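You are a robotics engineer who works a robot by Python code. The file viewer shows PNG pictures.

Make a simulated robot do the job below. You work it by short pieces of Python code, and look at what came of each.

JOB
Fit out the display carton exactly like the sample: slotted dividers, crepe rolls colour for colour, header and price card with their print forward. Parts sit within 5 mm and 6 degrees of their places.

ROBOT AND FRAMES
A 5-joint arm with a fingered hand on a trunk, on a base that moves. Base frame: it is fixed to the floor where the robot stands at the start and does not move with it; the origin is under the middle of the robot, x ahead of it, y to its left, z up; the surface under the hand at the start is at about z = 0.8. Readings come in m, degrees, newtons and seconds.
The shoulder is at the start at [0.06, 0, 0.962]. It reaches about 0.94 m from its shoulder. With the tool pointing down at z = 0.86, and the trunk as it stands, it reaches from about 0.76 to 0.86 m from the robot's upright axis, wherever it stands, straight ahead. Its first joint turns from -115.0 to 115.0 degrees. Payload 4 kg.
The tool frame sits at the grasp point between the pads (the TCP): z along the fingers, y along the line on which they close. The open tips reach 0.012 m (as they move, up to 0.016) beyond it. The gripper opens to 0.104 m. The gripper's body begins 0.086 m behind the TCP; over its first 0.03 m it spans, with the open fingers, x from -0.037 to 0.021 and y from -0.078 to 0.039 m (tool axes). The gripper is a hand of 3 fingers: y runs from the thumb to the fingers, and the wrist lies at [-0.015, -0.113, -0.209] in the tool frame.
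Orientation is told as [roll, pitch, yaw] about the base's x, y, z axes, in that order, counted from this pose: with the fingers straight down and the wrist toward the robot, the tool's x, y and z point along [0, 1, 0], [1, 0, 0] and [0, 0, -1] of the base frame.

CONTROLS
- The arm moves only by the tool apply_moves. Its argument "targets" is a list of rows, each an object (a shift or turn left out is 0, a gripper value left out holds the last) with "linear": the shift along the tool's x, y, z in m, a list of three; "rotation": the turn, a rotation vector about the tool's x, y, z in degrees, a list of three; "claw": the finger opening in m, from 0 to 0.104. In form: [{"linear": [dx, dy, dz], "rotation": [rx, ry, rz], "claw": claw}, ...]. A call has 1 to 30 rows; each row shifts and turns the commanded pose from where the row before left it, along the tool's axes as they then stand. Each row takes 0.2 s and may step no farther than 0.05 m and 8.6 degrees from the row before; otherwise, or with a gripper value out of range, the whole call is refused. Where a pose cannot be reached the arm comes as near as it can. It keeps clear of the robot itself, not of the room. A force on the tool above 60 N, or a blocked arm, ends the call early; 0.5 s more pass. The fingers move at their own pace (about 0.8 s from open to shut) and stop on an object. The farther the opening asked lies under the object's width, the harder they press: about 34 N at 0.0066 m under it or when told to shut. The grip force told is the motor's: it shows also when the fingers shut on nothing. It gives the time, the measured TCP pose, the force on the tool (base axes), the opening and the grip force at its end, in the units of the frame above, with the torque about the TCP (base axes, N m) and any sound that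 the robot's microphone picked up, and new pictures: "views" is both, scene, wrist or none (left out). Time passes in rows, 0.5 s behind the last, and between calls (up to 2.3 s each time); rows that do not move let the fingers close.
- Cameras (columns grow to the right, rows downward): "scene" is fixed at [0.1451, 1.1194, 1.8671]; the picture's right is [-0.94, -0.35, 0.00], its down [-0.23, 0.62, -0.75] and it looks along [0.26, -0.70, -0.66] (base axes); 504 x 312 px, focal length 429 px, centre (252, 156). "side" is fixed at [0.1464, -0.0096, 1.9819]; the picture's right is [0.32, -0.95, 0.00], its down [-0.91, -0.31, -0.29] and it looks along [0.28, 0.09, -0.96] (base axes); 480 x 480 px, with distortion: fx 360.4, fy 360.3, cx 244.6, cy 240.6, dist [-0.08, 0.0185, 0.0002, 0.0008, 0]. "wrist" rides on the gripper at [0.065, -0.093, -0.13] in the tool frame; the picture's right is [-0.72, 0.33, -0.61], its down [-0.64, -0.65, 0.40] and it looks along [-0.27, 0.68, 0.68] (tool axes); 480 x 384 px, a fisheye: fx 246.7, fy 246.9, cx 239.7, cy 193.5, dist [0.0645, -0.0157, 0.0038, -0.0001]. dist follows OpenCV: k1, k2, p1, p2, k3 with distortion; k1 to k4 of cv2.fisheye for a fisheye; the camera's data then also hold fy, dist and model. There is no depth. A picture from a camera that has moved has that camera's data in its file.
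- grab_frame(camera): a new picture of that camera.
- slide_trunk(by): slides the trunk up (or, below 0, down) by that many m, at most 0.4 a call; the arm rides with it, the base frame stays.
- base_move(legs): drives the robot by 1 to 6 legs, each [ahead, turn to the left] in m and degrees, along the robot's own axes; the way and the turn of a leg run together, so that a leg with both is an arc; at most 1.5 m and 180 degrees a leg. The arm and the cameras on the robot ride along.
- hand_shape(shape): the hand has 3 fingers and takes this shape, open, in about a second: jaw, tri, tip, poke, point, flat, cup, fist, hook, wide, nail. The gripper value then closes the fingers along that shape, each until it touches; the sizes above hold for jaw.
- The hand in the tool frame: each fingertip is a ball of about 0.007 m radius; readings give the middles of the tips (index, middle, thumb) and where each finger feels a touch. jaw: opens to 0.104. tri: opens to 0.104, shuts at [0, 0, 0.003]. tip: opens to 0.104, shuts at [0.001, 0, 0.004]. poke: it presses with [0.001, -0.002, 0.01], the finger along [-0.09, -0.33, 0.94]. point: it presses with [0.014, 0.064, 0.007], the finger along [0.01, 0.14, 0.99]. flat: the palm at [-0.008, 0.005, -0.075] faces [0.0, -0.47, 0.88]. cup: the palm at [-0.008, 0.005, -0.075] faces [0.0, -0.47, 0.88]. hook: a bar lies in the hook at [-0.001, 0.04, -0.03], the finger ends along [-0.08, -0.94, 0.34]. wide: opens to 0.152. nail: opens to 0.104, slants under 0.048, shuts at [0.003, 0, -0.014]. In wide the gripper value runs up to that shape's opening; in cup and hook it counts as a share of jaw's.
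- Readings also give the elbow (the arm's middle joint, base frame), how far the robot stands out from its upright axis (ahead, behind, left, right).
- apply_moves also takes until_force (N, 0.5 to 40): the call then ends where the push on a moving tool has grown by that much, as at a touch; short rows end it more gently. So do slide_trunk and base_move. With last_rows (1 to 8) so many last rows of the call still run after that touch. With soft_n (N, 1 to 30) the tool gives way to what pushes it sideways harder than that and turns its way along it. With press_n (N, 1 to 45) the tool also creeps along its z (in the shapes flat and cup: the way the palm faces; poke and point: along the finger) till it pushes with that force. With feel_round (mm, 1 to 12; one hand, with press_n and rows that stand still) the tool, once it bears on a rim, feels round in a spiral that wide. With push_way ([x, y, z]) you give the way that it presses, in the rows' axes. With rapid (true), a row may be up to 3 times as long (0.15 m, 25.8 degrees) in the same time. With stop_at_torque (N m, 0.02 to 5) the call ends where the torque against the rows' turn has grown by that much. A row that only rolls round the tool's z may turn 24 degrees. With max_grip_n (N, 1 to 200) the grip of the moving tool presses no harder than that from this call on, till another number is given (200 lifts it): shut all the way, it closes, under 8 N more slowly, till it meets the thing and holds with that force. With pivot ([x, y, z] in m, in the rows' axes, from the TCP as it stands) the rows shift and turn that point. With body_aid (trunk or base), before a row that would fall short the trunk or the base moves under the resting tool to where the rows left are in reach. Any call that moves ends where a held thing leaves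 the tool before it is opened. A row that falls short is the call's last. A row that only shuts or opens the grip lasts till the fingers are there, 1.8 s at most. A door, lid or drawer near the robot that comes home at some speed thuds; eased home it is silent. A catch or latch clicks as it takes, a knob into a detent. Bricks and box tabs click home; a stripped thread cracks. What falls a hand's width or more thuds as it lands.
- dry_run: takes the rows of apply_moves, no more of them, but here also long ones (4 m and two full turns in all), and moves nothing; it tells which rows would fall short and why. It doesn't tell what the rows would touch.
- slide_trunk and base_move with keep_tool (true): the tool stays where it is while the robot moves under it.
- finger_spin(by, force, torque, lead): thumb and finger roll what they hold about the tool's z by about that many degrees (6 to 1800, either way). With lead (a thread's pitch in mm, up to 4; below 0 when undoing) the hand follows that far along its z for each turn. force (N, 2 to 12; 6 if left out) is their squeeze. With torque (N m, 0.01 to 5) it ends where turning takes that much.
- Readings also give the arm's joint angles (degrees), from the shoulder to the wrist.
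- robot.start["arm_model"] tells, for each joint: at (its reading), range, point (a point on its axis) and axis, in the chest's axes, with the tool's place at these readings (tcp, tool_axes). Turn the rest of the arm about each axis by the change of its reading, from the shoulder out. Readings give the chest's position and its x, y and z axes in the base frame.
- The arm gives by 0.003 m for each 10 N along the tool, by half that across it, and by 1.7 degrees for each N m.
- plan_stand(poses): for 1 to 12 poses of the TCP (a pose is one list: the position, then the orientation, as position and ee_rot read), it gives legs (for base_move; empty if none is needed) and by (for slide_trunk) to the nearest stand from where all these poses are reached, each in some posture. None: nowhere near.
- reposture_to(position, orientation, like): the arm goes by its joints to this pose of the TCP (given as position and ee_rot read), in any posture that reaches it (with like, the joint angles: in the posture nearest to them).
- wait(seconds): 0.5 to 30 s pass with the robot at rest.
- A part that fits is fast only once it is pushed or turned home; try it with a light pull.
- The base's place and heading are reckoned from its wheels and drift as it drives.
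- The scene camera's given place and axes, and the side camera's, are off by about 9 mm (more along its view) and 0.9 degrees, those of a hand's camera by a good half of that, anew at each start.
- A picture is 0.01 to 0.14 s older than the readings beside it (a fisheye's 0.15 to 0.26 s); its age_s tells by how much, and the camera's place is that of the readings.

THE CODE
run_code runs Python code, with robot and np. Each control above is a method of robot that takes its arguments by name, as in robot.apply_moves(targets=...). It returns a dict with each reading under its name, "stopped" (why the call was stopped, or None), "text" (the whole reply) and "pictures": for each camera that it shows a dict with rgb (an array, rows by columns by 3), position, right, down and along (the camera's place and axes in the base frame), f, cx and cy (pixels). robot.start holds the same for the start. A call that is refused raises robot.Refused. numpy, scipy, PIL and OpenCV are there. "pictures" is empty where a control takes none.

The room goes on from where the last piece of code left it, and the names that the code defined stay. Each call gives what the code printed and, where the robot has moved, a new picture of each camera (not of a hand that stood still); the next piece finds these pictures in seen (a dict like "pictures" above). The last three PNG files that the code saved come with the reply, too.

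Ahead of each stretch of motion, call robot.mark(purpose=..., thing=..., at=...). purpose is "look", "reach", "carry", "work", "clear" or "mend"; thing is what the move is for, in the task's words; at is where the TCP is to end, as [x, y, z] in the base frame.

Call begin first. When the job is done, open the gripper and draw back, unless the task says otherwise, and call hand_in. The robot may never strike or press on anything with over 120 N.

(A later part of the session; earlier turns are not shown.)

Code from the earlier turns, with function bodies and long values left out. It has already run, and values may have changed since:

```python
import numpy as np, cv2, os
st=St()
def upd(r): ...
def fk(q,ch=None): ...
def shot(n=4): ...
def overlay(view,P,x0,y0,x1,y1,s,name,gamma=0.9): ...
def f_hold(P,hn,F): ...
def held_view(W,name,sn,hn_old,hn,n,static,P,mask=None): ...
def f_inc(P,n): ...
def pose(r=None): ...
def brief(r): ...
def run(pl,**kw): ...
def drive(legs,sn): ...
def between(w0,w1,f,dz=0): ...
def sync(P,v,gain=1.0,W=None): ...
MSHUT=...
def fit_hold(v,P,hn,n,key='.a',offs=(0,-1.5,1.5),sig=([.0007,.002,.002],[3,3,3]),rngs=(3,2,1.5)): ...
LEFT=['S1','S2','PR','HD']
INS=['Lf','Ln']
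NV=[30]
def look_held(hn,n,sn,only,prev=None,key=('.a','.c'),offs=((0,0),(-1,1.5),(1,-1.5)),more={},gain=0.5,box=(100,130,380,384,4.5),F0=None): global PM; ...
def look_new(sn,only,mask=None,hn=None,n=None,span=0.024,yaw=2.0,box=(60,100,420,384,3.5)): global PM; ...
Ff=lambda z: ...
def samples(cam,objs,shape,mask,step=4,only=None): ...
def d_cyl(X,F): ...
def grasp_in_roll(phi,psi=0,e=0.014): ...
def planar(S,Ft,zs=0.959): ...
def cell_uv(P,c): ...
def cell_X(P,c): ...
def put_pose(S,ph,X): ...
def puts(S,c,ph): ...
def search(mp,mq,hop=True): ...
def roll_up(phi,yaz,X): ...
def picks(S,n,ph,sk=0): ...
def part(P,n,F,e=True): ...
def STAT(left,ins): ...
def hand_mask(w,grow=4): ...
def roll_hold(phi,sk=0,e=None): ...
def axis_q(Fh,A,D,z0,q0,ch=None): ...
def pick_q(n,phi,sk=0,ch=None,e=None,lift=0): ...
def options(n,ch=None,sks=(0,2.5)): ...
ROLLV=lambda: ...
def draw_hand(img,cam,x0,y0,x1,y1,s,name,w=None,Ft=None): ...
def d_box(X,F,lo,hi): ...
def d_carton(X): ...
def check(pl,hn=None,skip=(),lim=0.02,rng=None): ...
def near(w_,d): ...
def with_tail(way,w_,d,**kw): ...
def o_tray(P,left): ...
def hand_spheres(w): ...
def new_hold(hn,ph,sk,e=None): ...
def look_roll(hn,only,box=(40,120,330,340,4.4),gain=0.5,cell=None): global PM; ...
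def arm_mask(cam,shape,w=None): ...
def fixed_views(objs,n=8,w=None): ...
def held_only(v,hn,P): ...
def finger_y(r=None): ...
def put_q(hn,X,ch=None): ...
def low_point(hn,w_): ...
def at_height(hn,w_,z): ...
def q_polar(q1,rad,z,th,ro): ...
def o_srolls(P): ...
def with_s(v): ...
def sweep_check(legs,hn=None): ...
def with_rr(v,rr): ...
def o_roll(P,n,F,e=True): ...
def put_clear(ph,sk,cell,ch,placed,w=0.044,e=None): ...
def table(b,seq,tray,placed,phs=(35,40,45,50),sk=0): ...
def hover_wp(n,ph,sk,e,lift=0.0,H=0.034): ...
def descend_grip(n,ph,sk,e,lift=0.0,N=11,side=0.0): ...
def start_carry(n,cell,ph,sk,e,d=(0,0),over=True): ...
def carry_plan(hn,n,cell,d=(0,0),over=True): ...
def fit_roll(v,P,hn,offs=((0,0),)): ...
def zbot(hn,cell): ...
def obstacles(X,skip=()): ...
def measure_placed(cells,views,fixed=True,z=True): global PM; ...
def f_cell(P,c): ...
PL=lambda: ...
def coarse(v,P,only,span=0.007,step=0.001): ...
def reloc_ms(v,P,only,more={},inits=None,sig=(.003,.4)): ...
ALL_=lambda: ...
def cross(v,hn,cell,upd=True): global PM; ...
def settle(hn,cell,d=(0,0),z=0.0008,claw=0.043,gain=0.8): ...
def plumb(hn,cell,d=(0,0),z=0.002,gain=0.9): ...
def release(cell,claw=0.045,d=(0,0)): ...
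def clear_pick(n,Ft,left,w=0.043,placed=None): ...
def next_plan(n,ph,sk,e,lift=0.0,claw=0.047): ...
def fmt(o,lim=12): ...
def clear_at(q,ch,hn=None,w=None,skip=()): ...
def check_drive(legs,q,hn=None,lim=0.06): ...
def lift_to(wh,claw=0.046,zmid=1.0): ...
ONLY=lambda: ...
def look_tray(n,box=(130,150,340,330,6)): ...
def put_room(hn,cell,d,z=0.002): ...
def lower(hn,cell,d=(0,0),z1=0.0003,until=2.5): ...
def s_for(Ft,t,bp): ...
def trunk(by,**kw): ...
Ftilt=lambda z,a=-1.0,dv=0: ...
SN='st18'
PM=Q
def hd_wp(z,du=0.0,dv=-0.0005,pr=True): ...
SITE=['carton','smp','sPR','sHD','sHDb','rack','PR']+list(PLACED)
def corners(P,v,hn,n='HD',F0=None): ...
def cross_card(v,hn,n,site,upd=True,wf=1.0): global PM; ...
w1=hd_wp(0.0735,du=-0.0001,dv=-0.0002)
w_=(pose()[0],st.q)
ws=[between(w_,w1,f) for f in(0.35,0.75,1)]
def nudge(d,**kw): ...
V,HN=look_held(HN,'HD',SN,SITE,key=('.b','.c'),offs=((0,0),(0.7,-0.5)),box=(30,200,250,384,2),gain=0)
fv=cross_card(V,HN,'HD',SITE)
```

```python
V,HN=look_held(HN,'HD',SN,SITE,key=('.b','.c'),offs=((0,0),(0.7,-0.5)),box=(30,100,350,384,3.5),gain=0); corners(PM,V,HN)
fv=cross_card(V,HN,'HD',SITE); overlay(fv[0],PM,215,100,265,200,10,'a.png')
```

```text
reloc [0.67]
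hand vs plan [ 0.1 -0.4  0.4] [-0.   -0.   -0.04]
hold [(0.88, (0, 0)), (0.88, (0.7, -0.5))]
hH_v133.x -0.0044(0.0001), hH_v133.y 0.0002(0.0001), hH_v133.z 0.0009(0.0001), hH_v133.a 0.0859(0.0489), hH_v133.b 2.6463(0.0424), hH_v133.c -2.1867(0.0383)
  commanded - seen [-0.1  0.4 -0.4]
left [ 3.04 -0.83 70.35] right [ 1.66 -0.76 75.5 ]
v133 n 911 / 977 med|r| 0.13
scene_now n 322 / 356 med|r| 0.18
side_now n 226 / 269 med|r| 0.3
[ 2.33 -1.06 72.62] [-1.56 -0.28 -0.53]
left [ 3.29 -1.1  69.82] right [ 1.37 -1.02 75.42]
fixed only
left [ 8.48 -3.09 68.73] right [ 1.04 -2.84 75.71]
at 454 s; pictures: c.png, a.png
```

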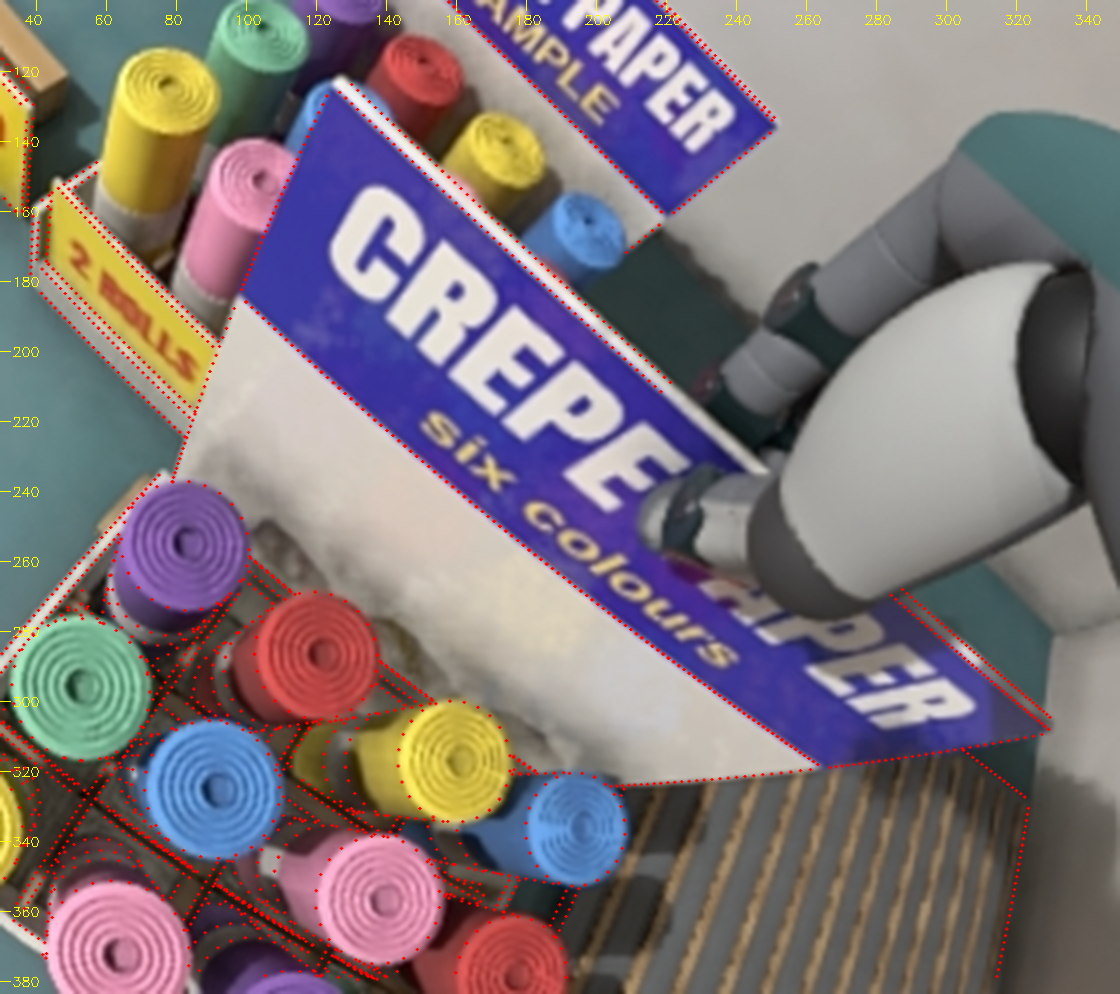

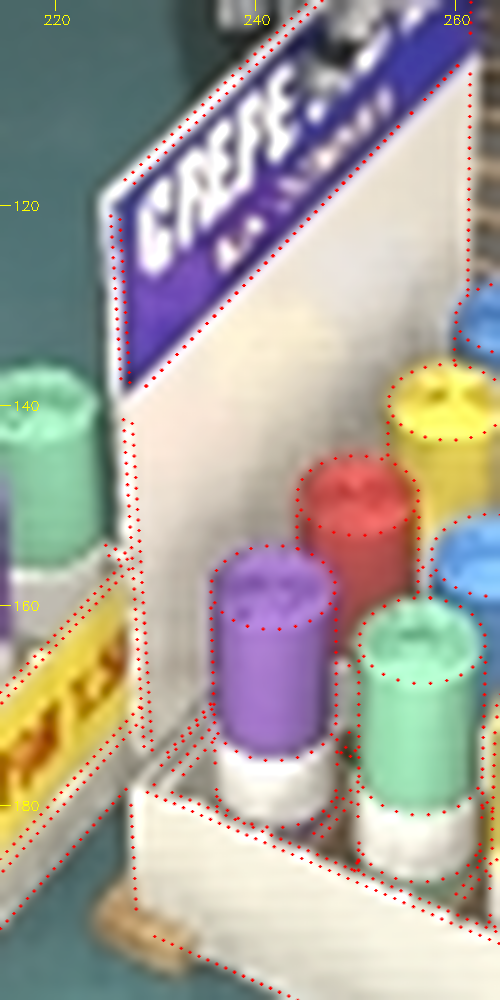

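```python
r=upd(robot.wait(seconds=1.0)); brief(r); print(r['fingertips'],r['torque'])
V,HN=look_held(HN,'HD',SN,SITE,key=('.b','.c'),offs=((0,0),(0.7,-0.5),(0,-2),(-1,-1)),box=(30,100,350,384,3),gain=0); corners(PM,V,HN)
fv=cross_card(V,HN,'HD',SITE); overlay(fv[0],PM,215,100,265,200,10,'a.png')
```

```text
t 455.2 | stop - | P [0.5242 0.2011 1.1002] F [-0.2  1.2 -0.4] grip 0.0 19.7 q [69.9 19.8 84.5 35.7 -2.6]
   mean force [0.18, -0.01, -0.38]
   touch [[0.0066, -0.0026, 0.004], [-0.0127, -0.0026, 0.0028], [0.0003, -0.006, 0.0031]]
[[0.0058, 0.0021, 0.0031], [-0.0117, 0.0017, 0.003], [0.0003, -0.0102, 0.0013]] [0.03, 0.0, -0.02]
reloc [0.65]
hand vs plan [ 0.1 -0.6  0.5] [ 0.01 -0.01 -0.05]
hold [(0.87, (0, 0)), (0.87, (0.7, -0.5)), (0.86, (-1, -1)), (0.78, (0, -2))]
hH_v134.x -0.0045(0.0001), hH_v134.y -0.0001(0.0001), hH_v134.z 0.0008(0.0001), hH_v134.a 1.4311(0.0463), hH_v134.b 2.4540(0.0441), hH_v134.c -1.6844(0.0368)
  commanded - seen [-0.1  0.4 -0.5]
left [ 2.79  3.97 72.64] right [ 3.32  3.98 72.96]
v134 n 913 / 973 med|r| 0.12
scene_now n 326 / 356 med|r| 0.13
side_now n 215 / 267 med|r| 0.22
[ 2.99  3.65 72.62] [-0.21 -0.48  0.06]
left [ 2.88  3.64 72.24] right [ 3.11  3.65 72.99]
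fixed only
left [ 5.31 -2.24 68.84] right [ 2.62 -2.12 75.32]
at 455 s; pictures: scene, wrist, side, c.png, a.png
```

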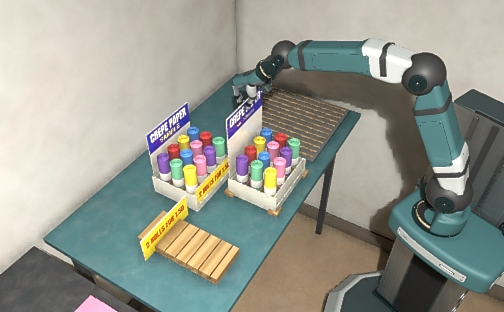

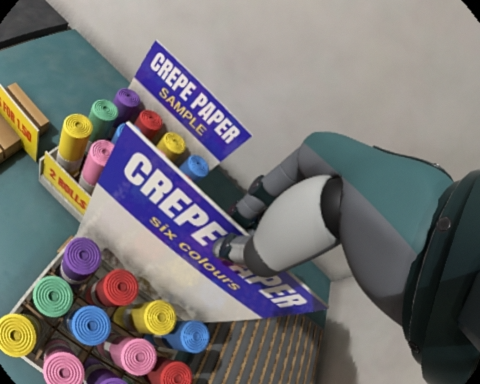

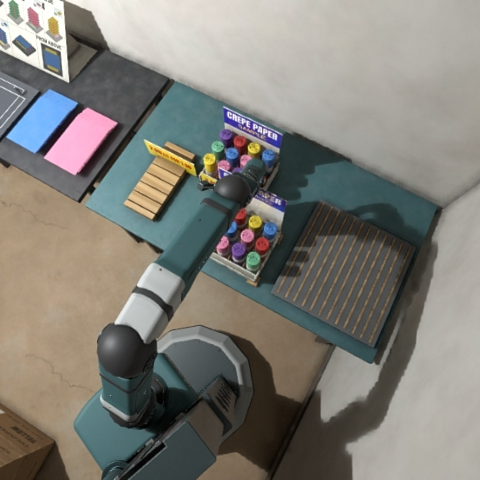

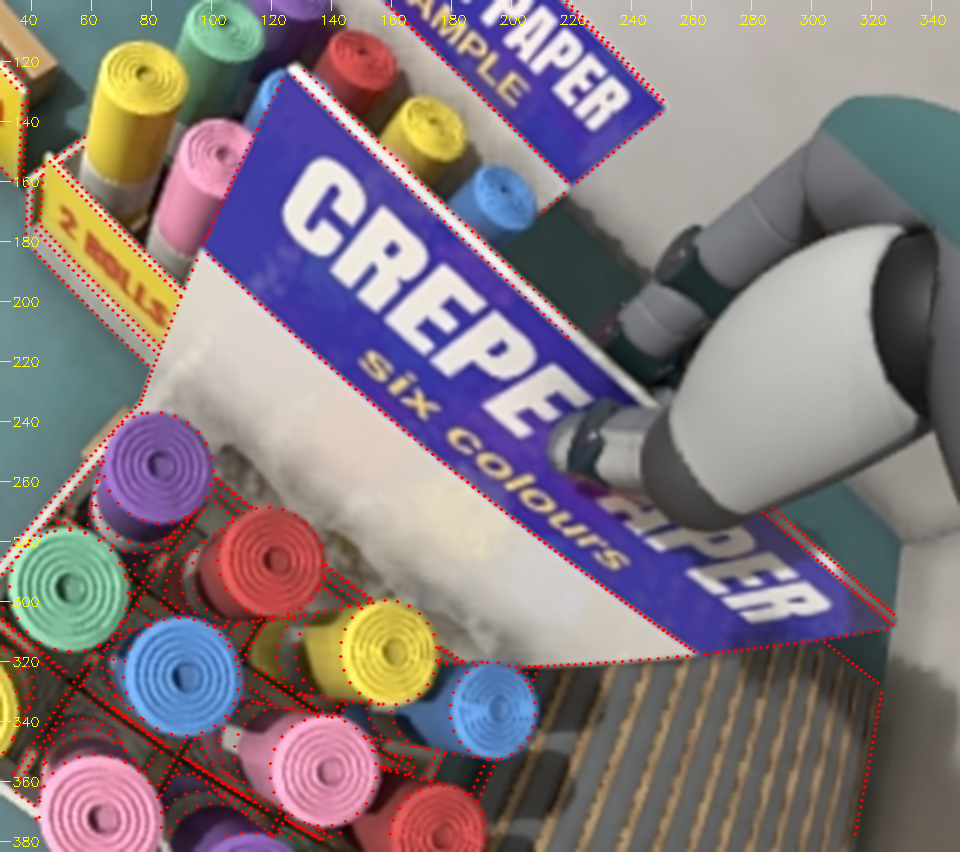

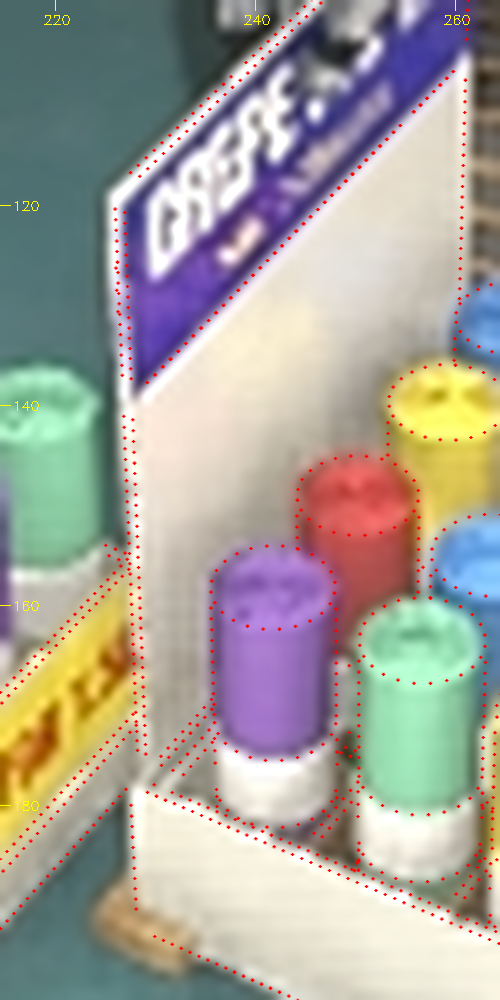

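```python
r=upd(robot.apply_moves(targets=[{},{}],max_grip_n=11)); brief(r); print(r['fingertips'])
def quick(hn,n,offs=((0,0),(1.2,0),(-1.2,0),(0,-1.2),(0,1.2))):
    global PM
    W=shot(2); name='v%d'%NV[0]; NV[0]+=1; hn2=hn.split('_')[0]+'_'+name
    v=held_view(W,name,SN,hn,hn2,n,STAT(list(LEFT),list(INS)),PM); v['W_']=W
    PM=fit_hold(v,PM,hn2,n,key=('.a','.c'),offs=offs,rngs=(4,2,1.5)); return hn2
for i in range(3):
    r=upd(robot.wait(seconds=0.6)); print(r['t'],r['grip_force'],r['fingertips'],r['touch']); HN=quick(HN,'HD')
```

```text
t 456.0 | stop - | P [0.5242 0.2007 1.1003] F [-1.2 -0.  -0.8] grip 0.0 12.0 q [69.9 19.8 84.5 35.7 -2.6]
   mean force [0.06, 0.05, -0.82]
   touch [[0.0064, -0.0033, 0.0027], [-0.0125, -0.0031, 0.0025], [-0.0003, -0.0059, 0.0025]]
[[0.0058, 0.0021, 0.0031], [-0.0117, 0.0022, 0.0029], [-0.0002, -0.0106, 0.0029]]
456.6 11.7 [[0.0056, 0.0026, 0.004], [-0.0106, 0.0031, 0.0036], [-0.0002, -0.0106, 0.0029]] [[0.0064, -0.0028, 0.0028], [-0.0114, -0.0032, 0.0032], [0.0003, -0.0067, 0.0036]]
hold [(0.85, (1.2, 0)), (0.85, (0, -1.2)), (0.84, (0, 0)), (0.84, (-1.2, 0)), (0.84, (0, 1.2))]
hH_v135.x -0.0046(0.0001), hH_v135.y -0.0001(0.0001), hH_v135.z 0.0005(0.0002), hH_v135.a 1.2478(0.0491), hH_v135.b 2.0079(0.0472), hH_v135.c -1.4143(0.0380)
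457.2 11.2 [[0.0059, 0.0018, 0.0032], [-0.0106, 0.0031, 0.0036], [-0.0002, -0.0106, 0.0029]] [[0.0062, -0.0028, 0.004], [-0.0117, -0.0028, 0.0032], [-0.0001, -0.006, 0.0032]]
hold [(0.86, (0, 1.2)), (0.85, (-1.2, 0)), (0.5, (0, 0)), (0.38, (1.2, 0)), (0.2, (0, -1.2))]
hH_v136.x -0.0049(0.0001), hH_v136.y 0.0002(0.0001), hH_v136.z 0.0001(0.0002), hH_v136.a 0.3284(0.0502), hH_v136.b 2.1087(0.0445), hH_v136.c 0.2680(0.0374)
457.8 11.2 [[0.0059, 0.0018, 0.0032], [-0.0106, 0.0031, 0.0036], [-0.0002, -0.0106, 0.0029]] [[0.0057, -0.003, 0.0029], [-0.0111, -0.0034, 0.0023], [0.0003, -0.0058, 0.0026]]
hold [(0.86, (1.2, 0)), (0.86, (-1.2, 0)), (0.85, (0, -1.2)), (0.85, (0, 0)), (0.85, (0, 1.2))]
hH_v137.x -0.0050(0.0001), hH_v137.y 0.0002(0.0001), hH_v137.z 0.0001(0.0002), hH_v137.a 0.5702(0.0489), hH_v137.b 1.9939(0.0444), hH_v137.c 0.2816(0.0365)
at 458 s; pictures: scene, wrist, side
```

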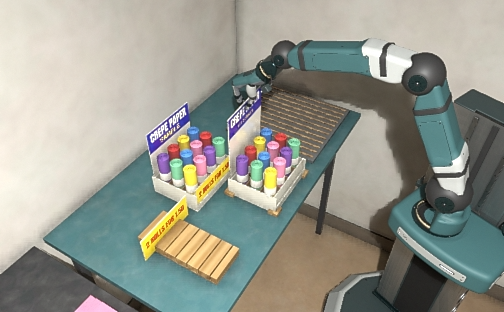

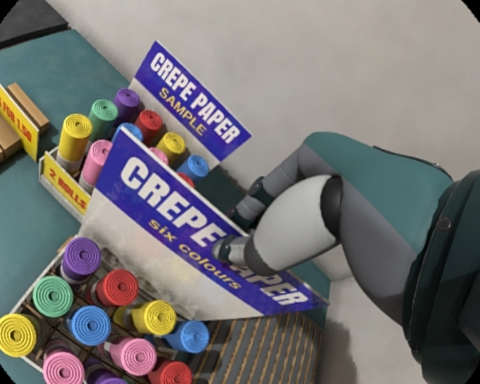

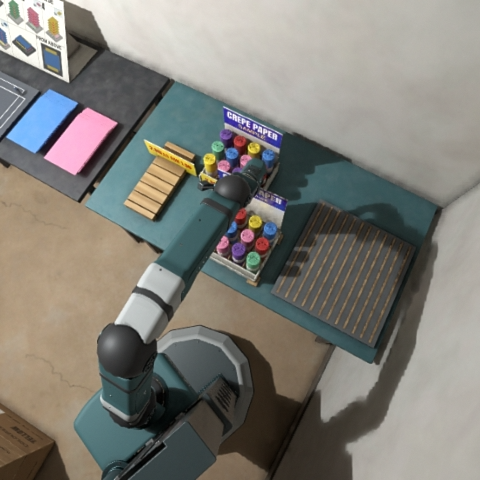

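```python
r=upd(robot.wait(seconds=0.8)); print(r['t'],r['grip_force'],r['fingertips'],r['touch'])
V,HN=look_held(HN,'HD',SN,SITE,key=('.a','.c'),offs=((0,0),(1,0),(0,-1),(0,1)),box=(30,100,350,384,3),gain=0); corners(PM,V,HN)
fv=cross_card(V,HN,'HD',SITE)
```

```text
458.6 11.4 [[0.0059, 0.0018, 0.0032], [-0.0106, 0.0031, 0.0036], [-0.0002, -0.0106, 0.0029]] [[0.0067, -0.0031, 0.0027], [-0.011, -0.0028, 0.0021], [0.0005, -0.0056, 0.0034]]
reloc [0.65]
hand vs plan [ 0.2 -0.3  0.4] [-0.01 -0.   -0.03]
hold [(0.87, (1, 0)), (0.87, (0, -1)), (0.87, (0, 0)), (0.86, (0, 1))]
hH_v138.x -0.0050(0.0001), hH_v138.y 0.0001(0.0001), hH_v138.z 0.0001(0.0001), hH_v138.a 0.6106(0.0475), hH_v138.b 2.0124(0.0414), hH_v138.c 0.2963(0.0358)
  commanded - seen [-0.1  0.4 -0.5]
left [ 0.64  0.75 70.37] right [ 8.25  0.92 73.89]
v138 n 911 / 984 med|r| 0.12
scene_now n 322 / 349 med|r| 0.13
side_now n 216 / 270 med|r| 0.23
[ 4.52  0.6  71.82] [-1.05 -0.96  2.04]
left [ 0.85  0.51 69.91] right [ 8.18  0.68 73.74]
fixed only
left [ 1.61  0.52 69.42] right [ 7.93  0.65 73.07]
at 459 s; pictures: scene, wrist, side, c.png
```

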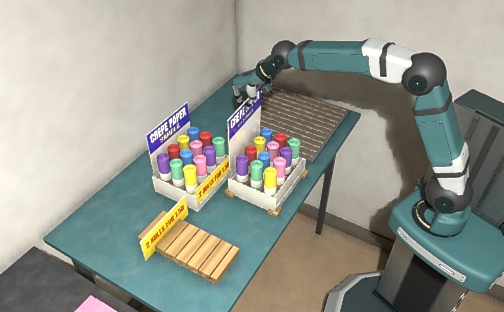

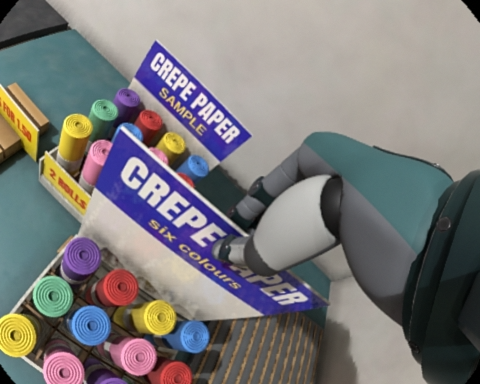

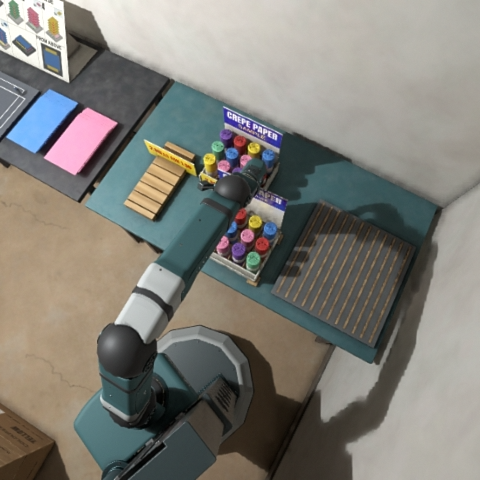

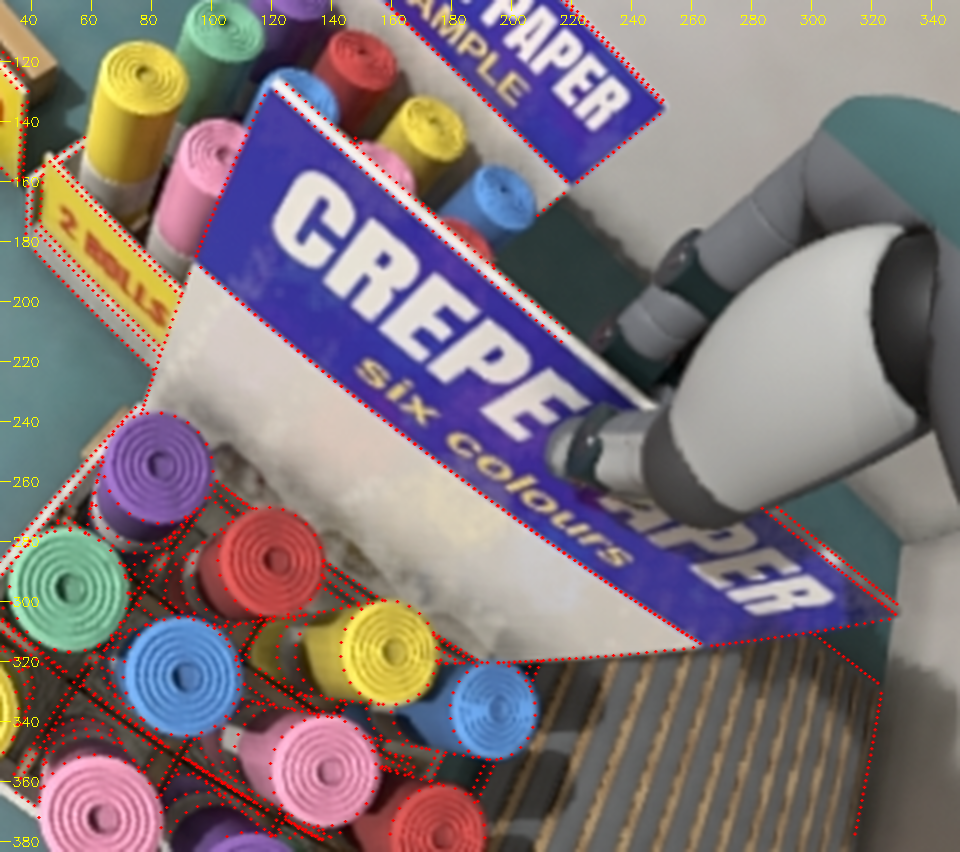

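```python
sync(PM,V,1.0,V['W_'])
w1=hd_wp(0.0715,du=-0.0002,dv=0.0); w_=(pose()[0],st.q); print(np.round((w1[0]-w_[0])*1e3,1),np.round(w1[1]-w_[1],2))
ws=[between(w_,w1,f) for f in(0.2,0.55,0.85,1)]
r=run(([(p,fk(q)[1]) for p,q in ws]+[(ws[-1][0],fk(ws[-1][1])[1])],[None]*5,[q for p,q in ws]+[ws[-1][1]]))
V,HN=look_held(HN,'HD',SN,SITE,key=('.a','.c'),offs=((0,0),(1,0),(0,-1),(0,1)),box=(30,100,350,384,2),gain=0); corners(PM,V,HN)
fv=cross_card(V,HN,'HD',SITE)
```

```text
commanded - seen [0. 0. 0.]
  wp [0.5233 0.1954 1.0998] turn err [ 0.1459 -0.      0.    ] q [70.4805 20.1513 83.7683 37.1067 -0.6773] 
[-0.8 -5.5 -0.3] [ 0.61  0.35 -0.74  1.36  1.86]
t 459.6 | stop - | P [0.5241 0.1951 1.0981] F [ 0.3 -0.6 -0.9] grip 0.0 11.2 q [70.4 20.2 83.9 36.8 -1. ]
   touch [[0.0067, -0.003, 0.0034], [-0.011, -0.0028, 0.0031], [0.0001, -0.0065, 0.0032]]
   err mm [ 0.7 -0.3 -1.7] deg [-0.24 -0.06  0.15] rows 5
reloc [0.66]
hand vs plan [ 0.1  0.8 -0.3] [-0.22 -0.1   0.27]
hold [(0.9, (0, -1)), (0.89, (0, 0)), (0.89, (1, 0)), (0.89, (0, 1))]
hH_v139.x -0.0049(0.0001), hH_v139.y 0.0001(0.0001), hH_v139.z -0.0000(0.0002), hH_v139.a 0.4898(0.0524), hH_v139.b 2.1073(0.0426), hH_v139.c 0.3485(0.0386)
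  commanded - seen [-0.6 -0.1  0.6]
left [-0.74 -0.45 71.09] right [ 0.71 -0.44 71.43]
v139 n 915 / 965 med|r| 0.12
scene_now n 322 / 351 med|r| 0.15
side_now n 208 / 252 med|r| 0.21
[ 0.06 -0.6  71.18] [-0.2   0.07  0.33]
left [-0.53 -0.6  70.83] right [ 0.65 -0.6  71.53]
fixed only
left [ 2.88 -1.32 69.88] right [ 2.95 -1.31 71.01]
at 460 s; pictures: scene, wrist, side, c.png
```

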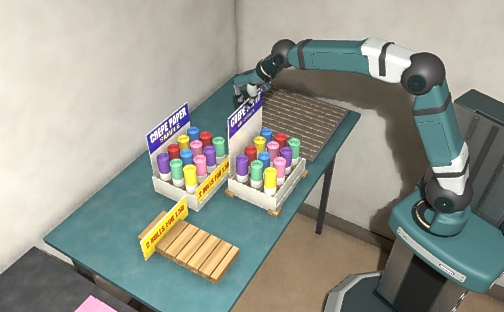

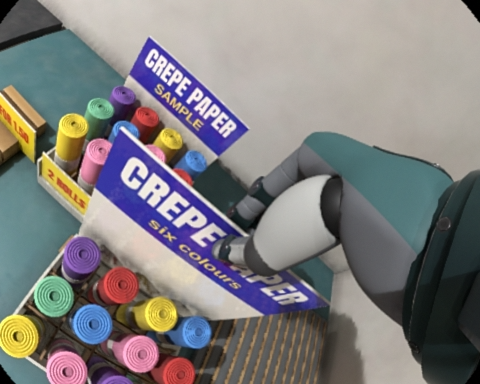

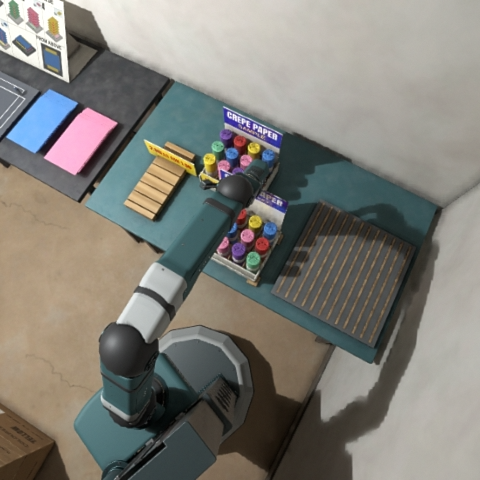

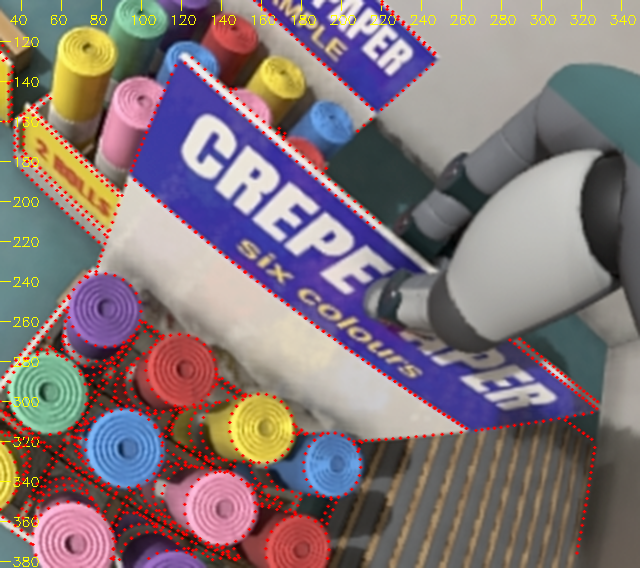

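```python
def meas(n='HD',w=0.6,box=None,key=('.a','.c'),offs=((0,0),(1,0),(0,-1),(0,1))):
    global V,HN
    if w: r=upd(robot.wait(seconds=w)); print('t',r['t'],'F',r['mean force'],r['grip_force'],r['joint angles'])
    V,HN=look_held(HN,n,SN,SITE,key=key,offs=offs,box=box or (30,100,350,384,1.5),gain=0); corners(PM,V,HN,n)
    return cross_card(V,HN,n,SITE)
fv=meas()
```

```text
t 460.2 F [-0.2, -0.05, -0.89] 11.3 [70.4, 20.2, 0.0, 83.9, 0.0, 36.8, -1.0]
reloc [0.66]
hand vs plan [ 1.3 -0.2 -0.8] [-0.14 -0.13  0.19]
hold [(0.9, (0, 0)), (0.9, (0, 1)), (0.9, (0, -1)), (0.9, (1, 0))]
hH_v140.x -0.0048(0.0001), hH_v140.y 0.0001(0.0001), hH_v140.z -0.0001(0.0001), hH_v140.a 0.5478(0.0513), hH_v140.b 1.9193(0.0409), hH_v140.c 0.3761(0.0379)
  commanded - seen [-0.6 -0.2  0.6]
left [ 0.57 -0.34 70.96] right [ 1.88 -0.33 70.92]
v140 n 908 / 964 med|r| 0.13
scene_now n 317 / 351 med|r| 0.13
side_now n 215 / 248 med|r| 0.23
[ 1.28 -0.51 70.69] [-0.08 -0.14  0.29]
left [ 0.75 -0.51 70.55] right [ 1.81 -0.5  70.83]
fixed only
left [ 2.04 -0.95 69.48] right [ 2.23 -0.95 70.31]
at 460 s; pictures: scene, wrist, side, c.png
```

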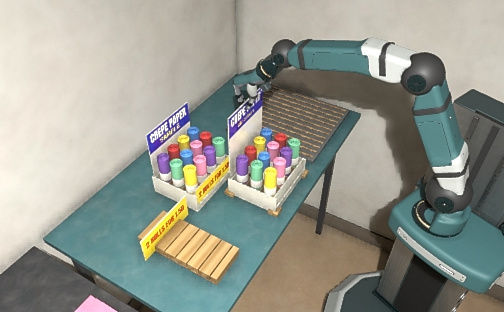

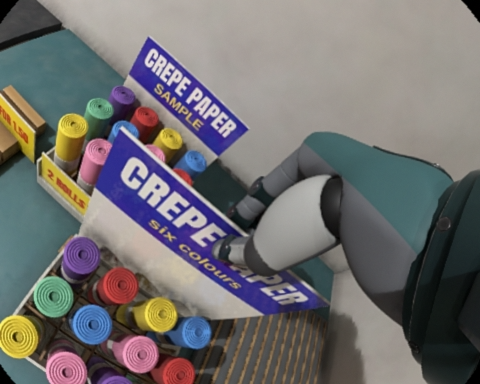

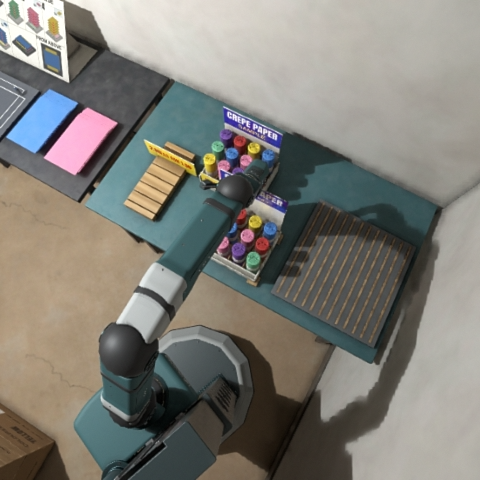

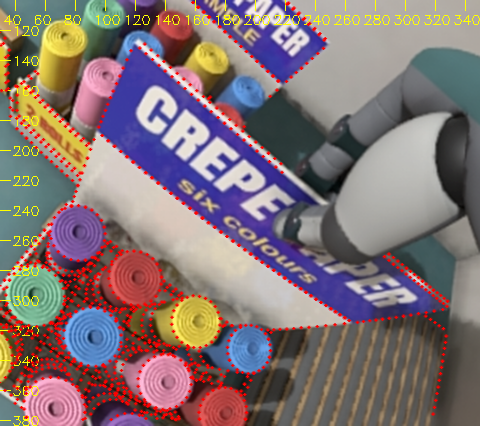

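```python
SN='st19'; r=drive([[0.024,0]],SN); r=upd(robot.wait(seconds=0.6))
V,HN=look_new(SN,SITE,mask=MSHUT,hn=HN,n='HD',span=0.012,yaw=1.0,box=(0,100,420,384,2))
fv=meas(w=0); sync(PM,V,1.0,V['W_'])
w1=hd_wp(0.074,du=-0.0004,dv=-0.0006); print(np.round((w1[0]-pose()[0])*1e3,1),np.round(w1[1]-st.q,2))
```

```text
t 461.3 | stop - | P [0.533  0.2185 1.0994] F [0.1 0.5 0.5] grip 0.0 10.9 q [70.4 20.2 83.9 36.8 -1. ]
   touch [[0.005, -0.0032, 0.0035], [-0.0115, -0.0033, 0.0034], [0.0002, -0.0057, 0.0031]]
planned [-0.1149  0.1552 69.7516] by wheels [-0.1132  0.1561 69.648 ]
search [[5.2822, -0.0015, -0.0, 0.0], [5.1822, -0.0, -0.0, 0.5], [5.167, -0.0, -0.0, 0.0]] median 3.37
v141 n 616 / 701 med|r| 0.18
st19.x 0.0302(0.0001), st19.y 0.0142(0.0002), st19.c -3.8687(0.0152), v141.z 0.0001(0.0001), v141.a -0.0675(0.0323), v141.b 0.0360(0.0312)
score 0.63
  commanded - seen [0. 0. 0.]
base [-0.1145  0.1555 69.697 ]
reloc [0.64]
hand vs plan [ 0. -0. -0.] [0.02 0.   0.01]
hold [(0.91, (0, 1)), (0.91, (0, 0)), (0.91, (0, -1)), (0.91, (1, 0))]
hH_v142.x -0.0048(0.0001), hH_v142.y -0.0002(0.0001), hH_v142.z -0.0001(0.0001), hH_v142.a -0.9181(0.0436), hH_v142.b 2.3619(0.0329), hH_v142.c 0.1135(0.0333)
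  commanded - seen [0. 0. 0.]
left [ 8.   16.05 68.22] right [ 8.25 16.12 73.51]
v142 n 910 / 989 med|r| 0.12
scene_now n 334 / 367 med|r| 0.14
side_now n 237 / 293 med|r| 0.18
[ 8.21 16.04 70.65] [-1.53  0.24  0.01]
left [ 8.19 16.   67.89] right [ 8.23 16.08 73.41]
fixed only
left [10.12 16.2  67.43] right [ 9.33 16.26 72.46]
  commanded - seen [0. 0. 0.]
  wp [0.5229 0.2056 1.1024] turn err [-2.4446  0.     -0.0005] q [71.5215 18.3178 86.089  36.2454 -2.4102] 
[ -9.5 -12.7   3.2] [ 1.11 -1.85  2.14 -0.56 -1.44]
at 462 s; pictures: scene, wrist, side, c.png
```

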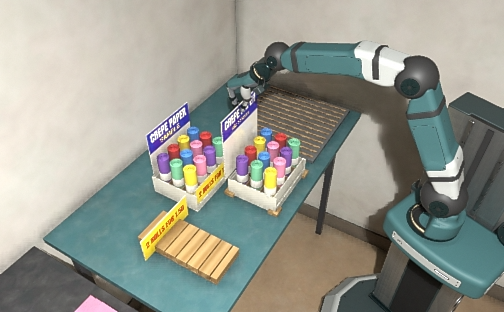

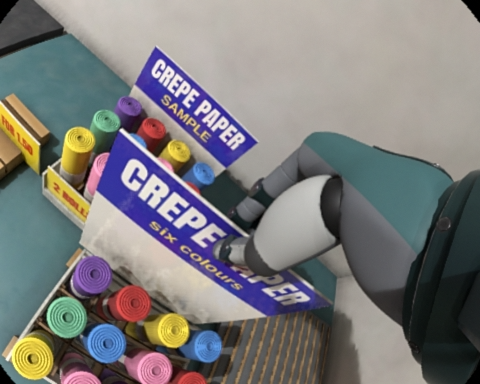

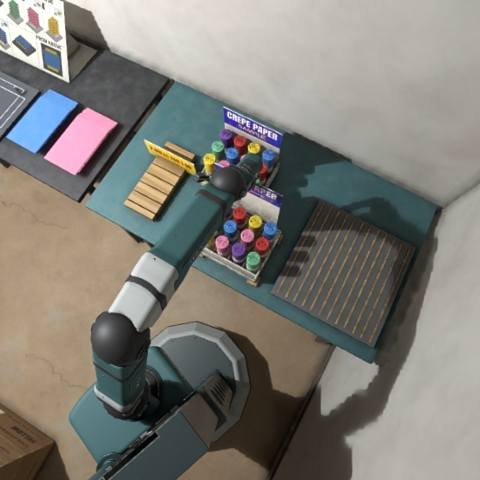

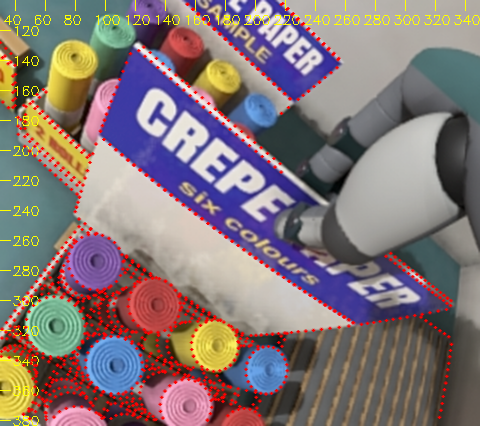

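```python
def arm_to(w1,fs=(0.15,0.45,0.75,0.93,1),**kw):
    w_=(pose()[0],st.q); print(np.round((w1[0]-w_[0])*1e3,1),np.round(w1[1]-w_[1],2)); ws=[between(w_,w1,f) for f in fs]
    return run(([(p,fk(q)[1]) for p,q in ws],[None]*len(ws),[q for p,q in ws]),**kw)
r=arm_to(hd_wp(0.0748,du=-0.0005,dv=-0.0006)); fv=meas()
```

```text
wp [0.5228 0.2056 1.1032] turn err [-2.4447  0.     -0.0005] q [71.5217 18.2803 86.0116 36.3602 -2.4104] 
[ -9.6 -12.7   4. ] [ 1.11 -1.88  2.07 -0.44 -1.44]
t 463.1 | stop - | P [0.5221 0.205  1.1025] F [ 0.4 -0.  -0.5] grip 0.0 10.8 q [71.5 18.3 86.  36.3 -2.1]
   touch [[0.0048, -0.0032, 0.0038], [-0.0115, -0.0032, 0.0031], [-0.0001, -0.0058, 0.0037]]
   err mm [-0.7 -0.7 -0.7] deg [ 0.17  0.09 -0.23] rows 5
t 463.7 F [0.18, -0.27, -0.5] 11.0 [71.5, 18.4, 0.0, 86.0, 0.0, 36.3, -2.1]
reloc [0.69]
hand vs plan [ 0.2  0.1 -0.2] [ 0.26  0.08 -0.2 ]
hold [(0.89, (1, 0)), (0.88, (0, -1)), (0.88, (0, 1)), (0.88, (0, 0))]
hH_v143.x -0.0047(0.0001), hH_v143.y -0.0001(0.0001), hH_v143.z -0.0002(0.0002), hH_v143.a -0.7459(0.0501), hH_v143.b 2.1629(0.0408), hH_v143.c 0.1176(0.0378)
  commanded - seen [-0.3 -0.4  0.6]
left [ 0.32  1.6  71.16] right [-0.17  1.72 78.22]
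v143 n 936 / 978 med|r| 0.12
scene_now n 323 / 352 med|r| 0.13
side_now n 223 / 274 med|r| 0.2
[ 0.    1.34 74.28] [-2.11 -0.1  -0.26]
left [ 0.48  1.27 70.48] right [-0.47  1.41 78.07]
fixed only
left [ 1.17  0.97 69.56] right [-0.96  1.13 77.53]
at 464 s; pictures: scene, wrist, side, c.png
```

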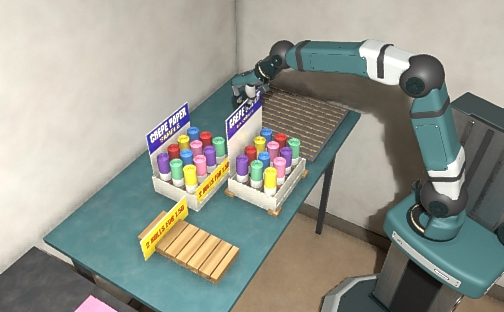

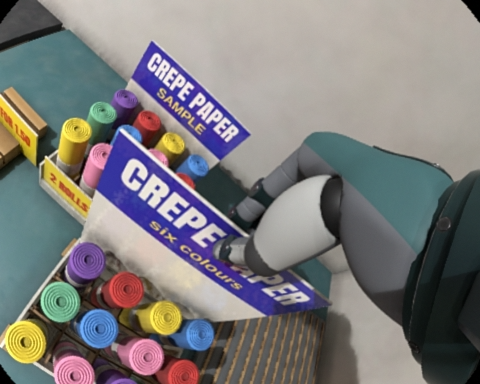

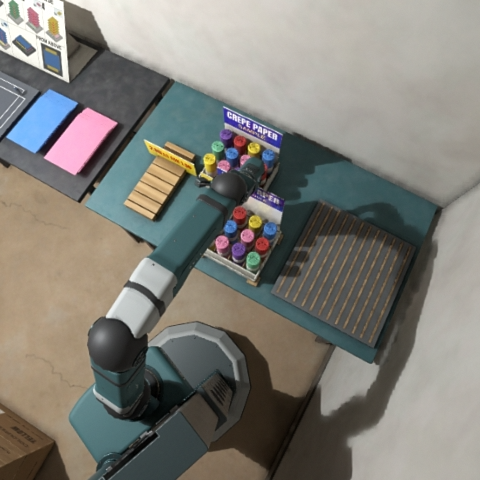

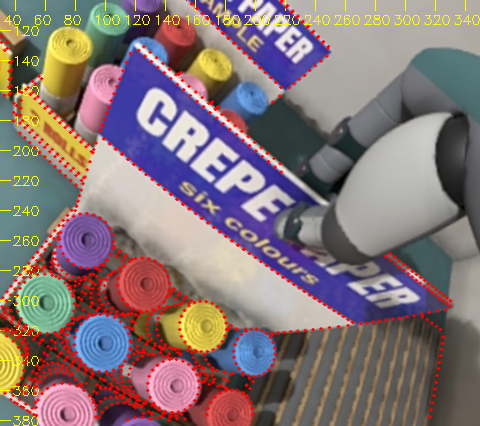

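```python
q=st.q+[0,0,0,0,-0.5]; p,R=fk(q); print(np.round((f_hold(PM,HN,(R,p))[1]-f_hold(PM,HN,(pose()[1],pose()[0]))[1])*1e3,2))
r=run(([(p,R)],[None],[q])); fv=meas()
```

```text
[-0.06 -1.6  -0.01]
t 464.7 | stop - | P [0.5223 0.208  1.1024] F [ 0.1 -0.3 -0.7] grip 0.0 10.9 q [71.4 18.2 86.3 35.8 -2.7]
   touch [[0.0048, -0.0024, 0.0039], [-0.0117, -0.0034, 0.0031], [0.0002, -0.0067, 0.0034]]
   err mm [-0.3  3.  -1.2] deg [-0.04 -0.29 -0.09] rows 1
t 465.3 F [0.1, 0.19, -0.8] 11.2 [71.4, 18.2, 0.0, 86.3, 0.0, 35.8, -2.6]
reloc [0.68]
hand vs plan [ 0.4  1.7 -1.5] [ 0.16 -0.28 -0.09]
hold [(0.89, (1, 0)), (0.88, (0, 0)), (0.88, (0, -1)), (0.87, (0, 1))]
hH_v144.x -0.0048(0.0001), hH_v144.y -0.0000(0.0001), hH_v144.z -0.0002(0.0001), hH_v144.a -0.6313(0.0494), hH_v144.b 2.3159(0.0405), hH_v144.c 0.1258(0.0375)
  commanded - seen [-0.3 -1.5  1.2]
left [-0.09  1.51 69.75] right [ 1.42  1.67 77.79]
v144 n 932 / 977 med|r| 0.13
scene_now n 324 / 352 med|r| 0.13
side_now n 238 / 279 med|r| 0.19
[ 0.75  1.46 73.48] [-2.32 -0.26  0.35]
left [ 0.14  1.37 69.3 ] right [ 1.36  1.55 77.66]
fixed only
left [ 1.44  1.58 68.35] right [ 1.91  1.73 76.3 ]
at 465 s; pictures: scene, wrist, side, c.png
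```

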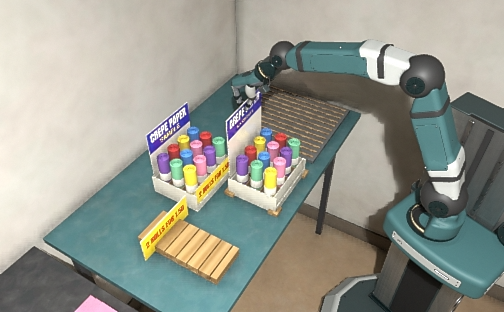

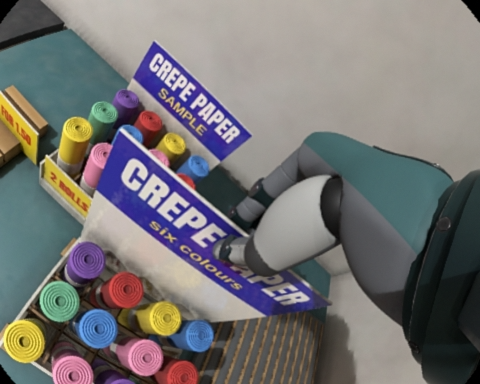

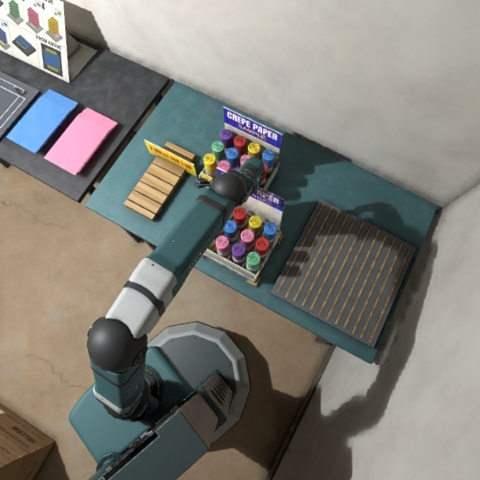

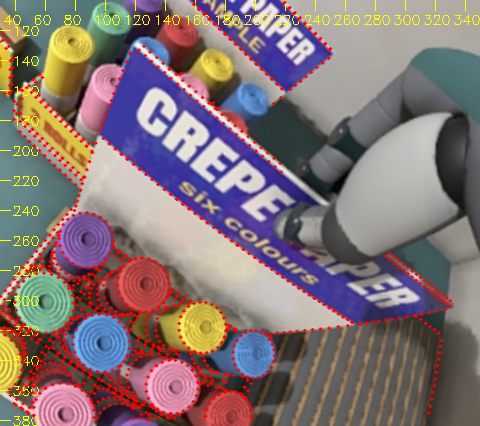

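```python
r=trunk(-0.007,until_force=2.0); print(r['torque']); fv=meas()
```

```text
t 466.4 | stop the force on the tool changed by as much as was asked; the c | P [0.5248 0.2053 1.0982] F [ 0.1 -0.2  0.2] grip 0.0 11.2 q [71.4 18.4 86.4 35.6 -2.7]
   touch [[0.0053, -0.0041, 0.0041], [-0.0117, -0.0032, 0.0036], [-0.0003, -0.006, 0.0028]]
   trunk moved -0.0018
[0.01, -0.03, 0.01]
t 467.0 F [0.07, -0.22, -0.34] 11.0 [71.4, 18.4, 0.0, 86.3, 0.0, 35.7, -2.7]
reloc [0.68]
hand vs plan [ 0.7  1.3 -2.7] [ 0.17 -0.26 -0.14]
hold [(0.88, (1, 0)), (0.88, (0, 0)), (0.87, (0, 1)), (0.87, (0, -1))]
hH_v145.x -0.0048(0.0001), hH_v145.y -0.0003(0.0001), hH_v145.z -0.0001(0.0002), hH_v145.a -0.8254(0.0514), hH_v145.b 2.2983(0.0415), hH_v145.c 0.4086(0.0384)
  commanded - seen [-1.1 -1.2  2.3]
left [-0.06  0.28 66.08] right [ 2.39  0.48 74.91]
v145 n 928 / 978 med|r| 0.13
scene_now n 317 / 352 med|r| 0.14
side_now n 229 / 276 med|r| 0.19
[ 1.1   0.34 70.28] [-2.5  -0.24  0.62]
left [-0.01  0.23 65.77] right [ 2.2   0.44 74.8 ]
fixed only
left [ 0.31  0.75 64.58] right [ 2.04  0.92 72.97]
at 467 s; pictures: scene, wrist, side, c.png
```

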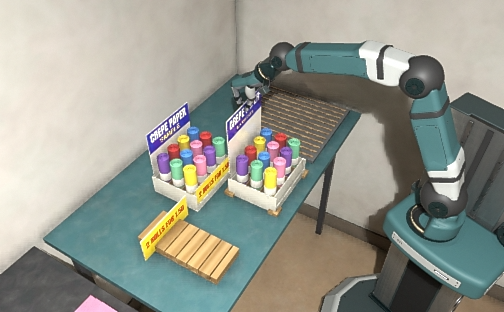

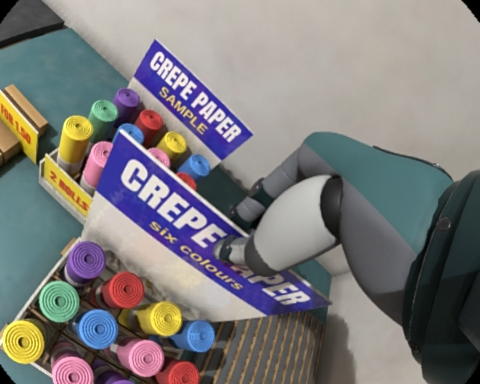

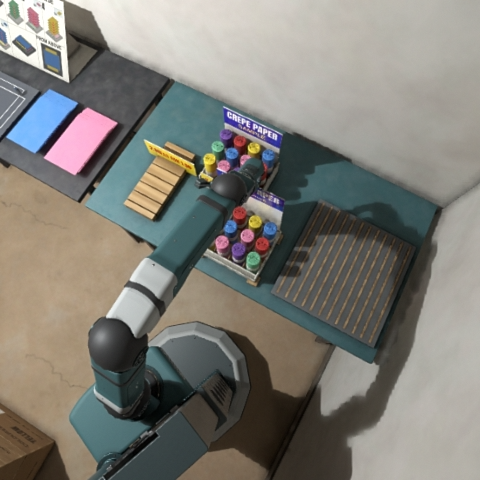

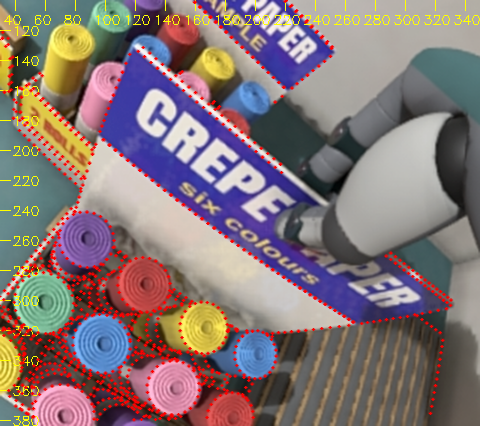

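```python
r=trunk(-0.005,until_force=4.0); print(r['torque']); fv=meas()
```

```text
t 467.9 | stop - | P [0.5233 0.2069 1.0929] F [ 0.3 -0.4  0.1] grip 0.0 11.3 q [71.4 18.4 86.4 35.5 -2.7]
   touch [[0.0058, -0.003, 0.0038], [-0.0105, -0.0026, 0.0033], [-0.0005, -0.0059, 0.0031]]
   trunk moved -0.0042
[-0.03, -0.04, -0.01]
t 468.5 F [0.22, 0.02, -0.81] 11.0 [71.4, 18.4, 0.0, 86.4, 0.0, 35.5, -2.7]
reloc [0.68]
hand vs plan [ 1.4  1.1 -3.3] [ 0.17 -0.25 -0.07]
hold [(0.89, (0, 1)), (0.89, (0, 0)), (0.89, (1, 0)), (0.89, (0, -1))]
hH_v146.x -0.0048(0.0001), hH_v146.y -0.0003(0.0001), hH_v146.z 0.0000(0.0002), hH_v146.a -0.7161(0.0519), hH_v146.b 2.4971(0.0445), hH_v146.c 0.3900(0.0387)
  commanded - seen [-1.3 -0.3  3.4]
left [-0.61  0.7  61.18] right [ 1.8   0.88 69.51]
v146 n 924 / 963 med|r| 0.13
scene_now n 316 / 346 med|r| 0.13
side_now n 222 / 274 med|r| 0.19
[ 0.49  0.59 65.06] [-2.41 -0.    0.59]
left [-0.58  0.49 60.71] right [ 1.55  0.68 69.4 ]
fixed only
left [-1.45  0.24 58.99] right [ 0.46  0.44 67.85]
at 468 s; pictures: scene, wrist, side, c.png
```

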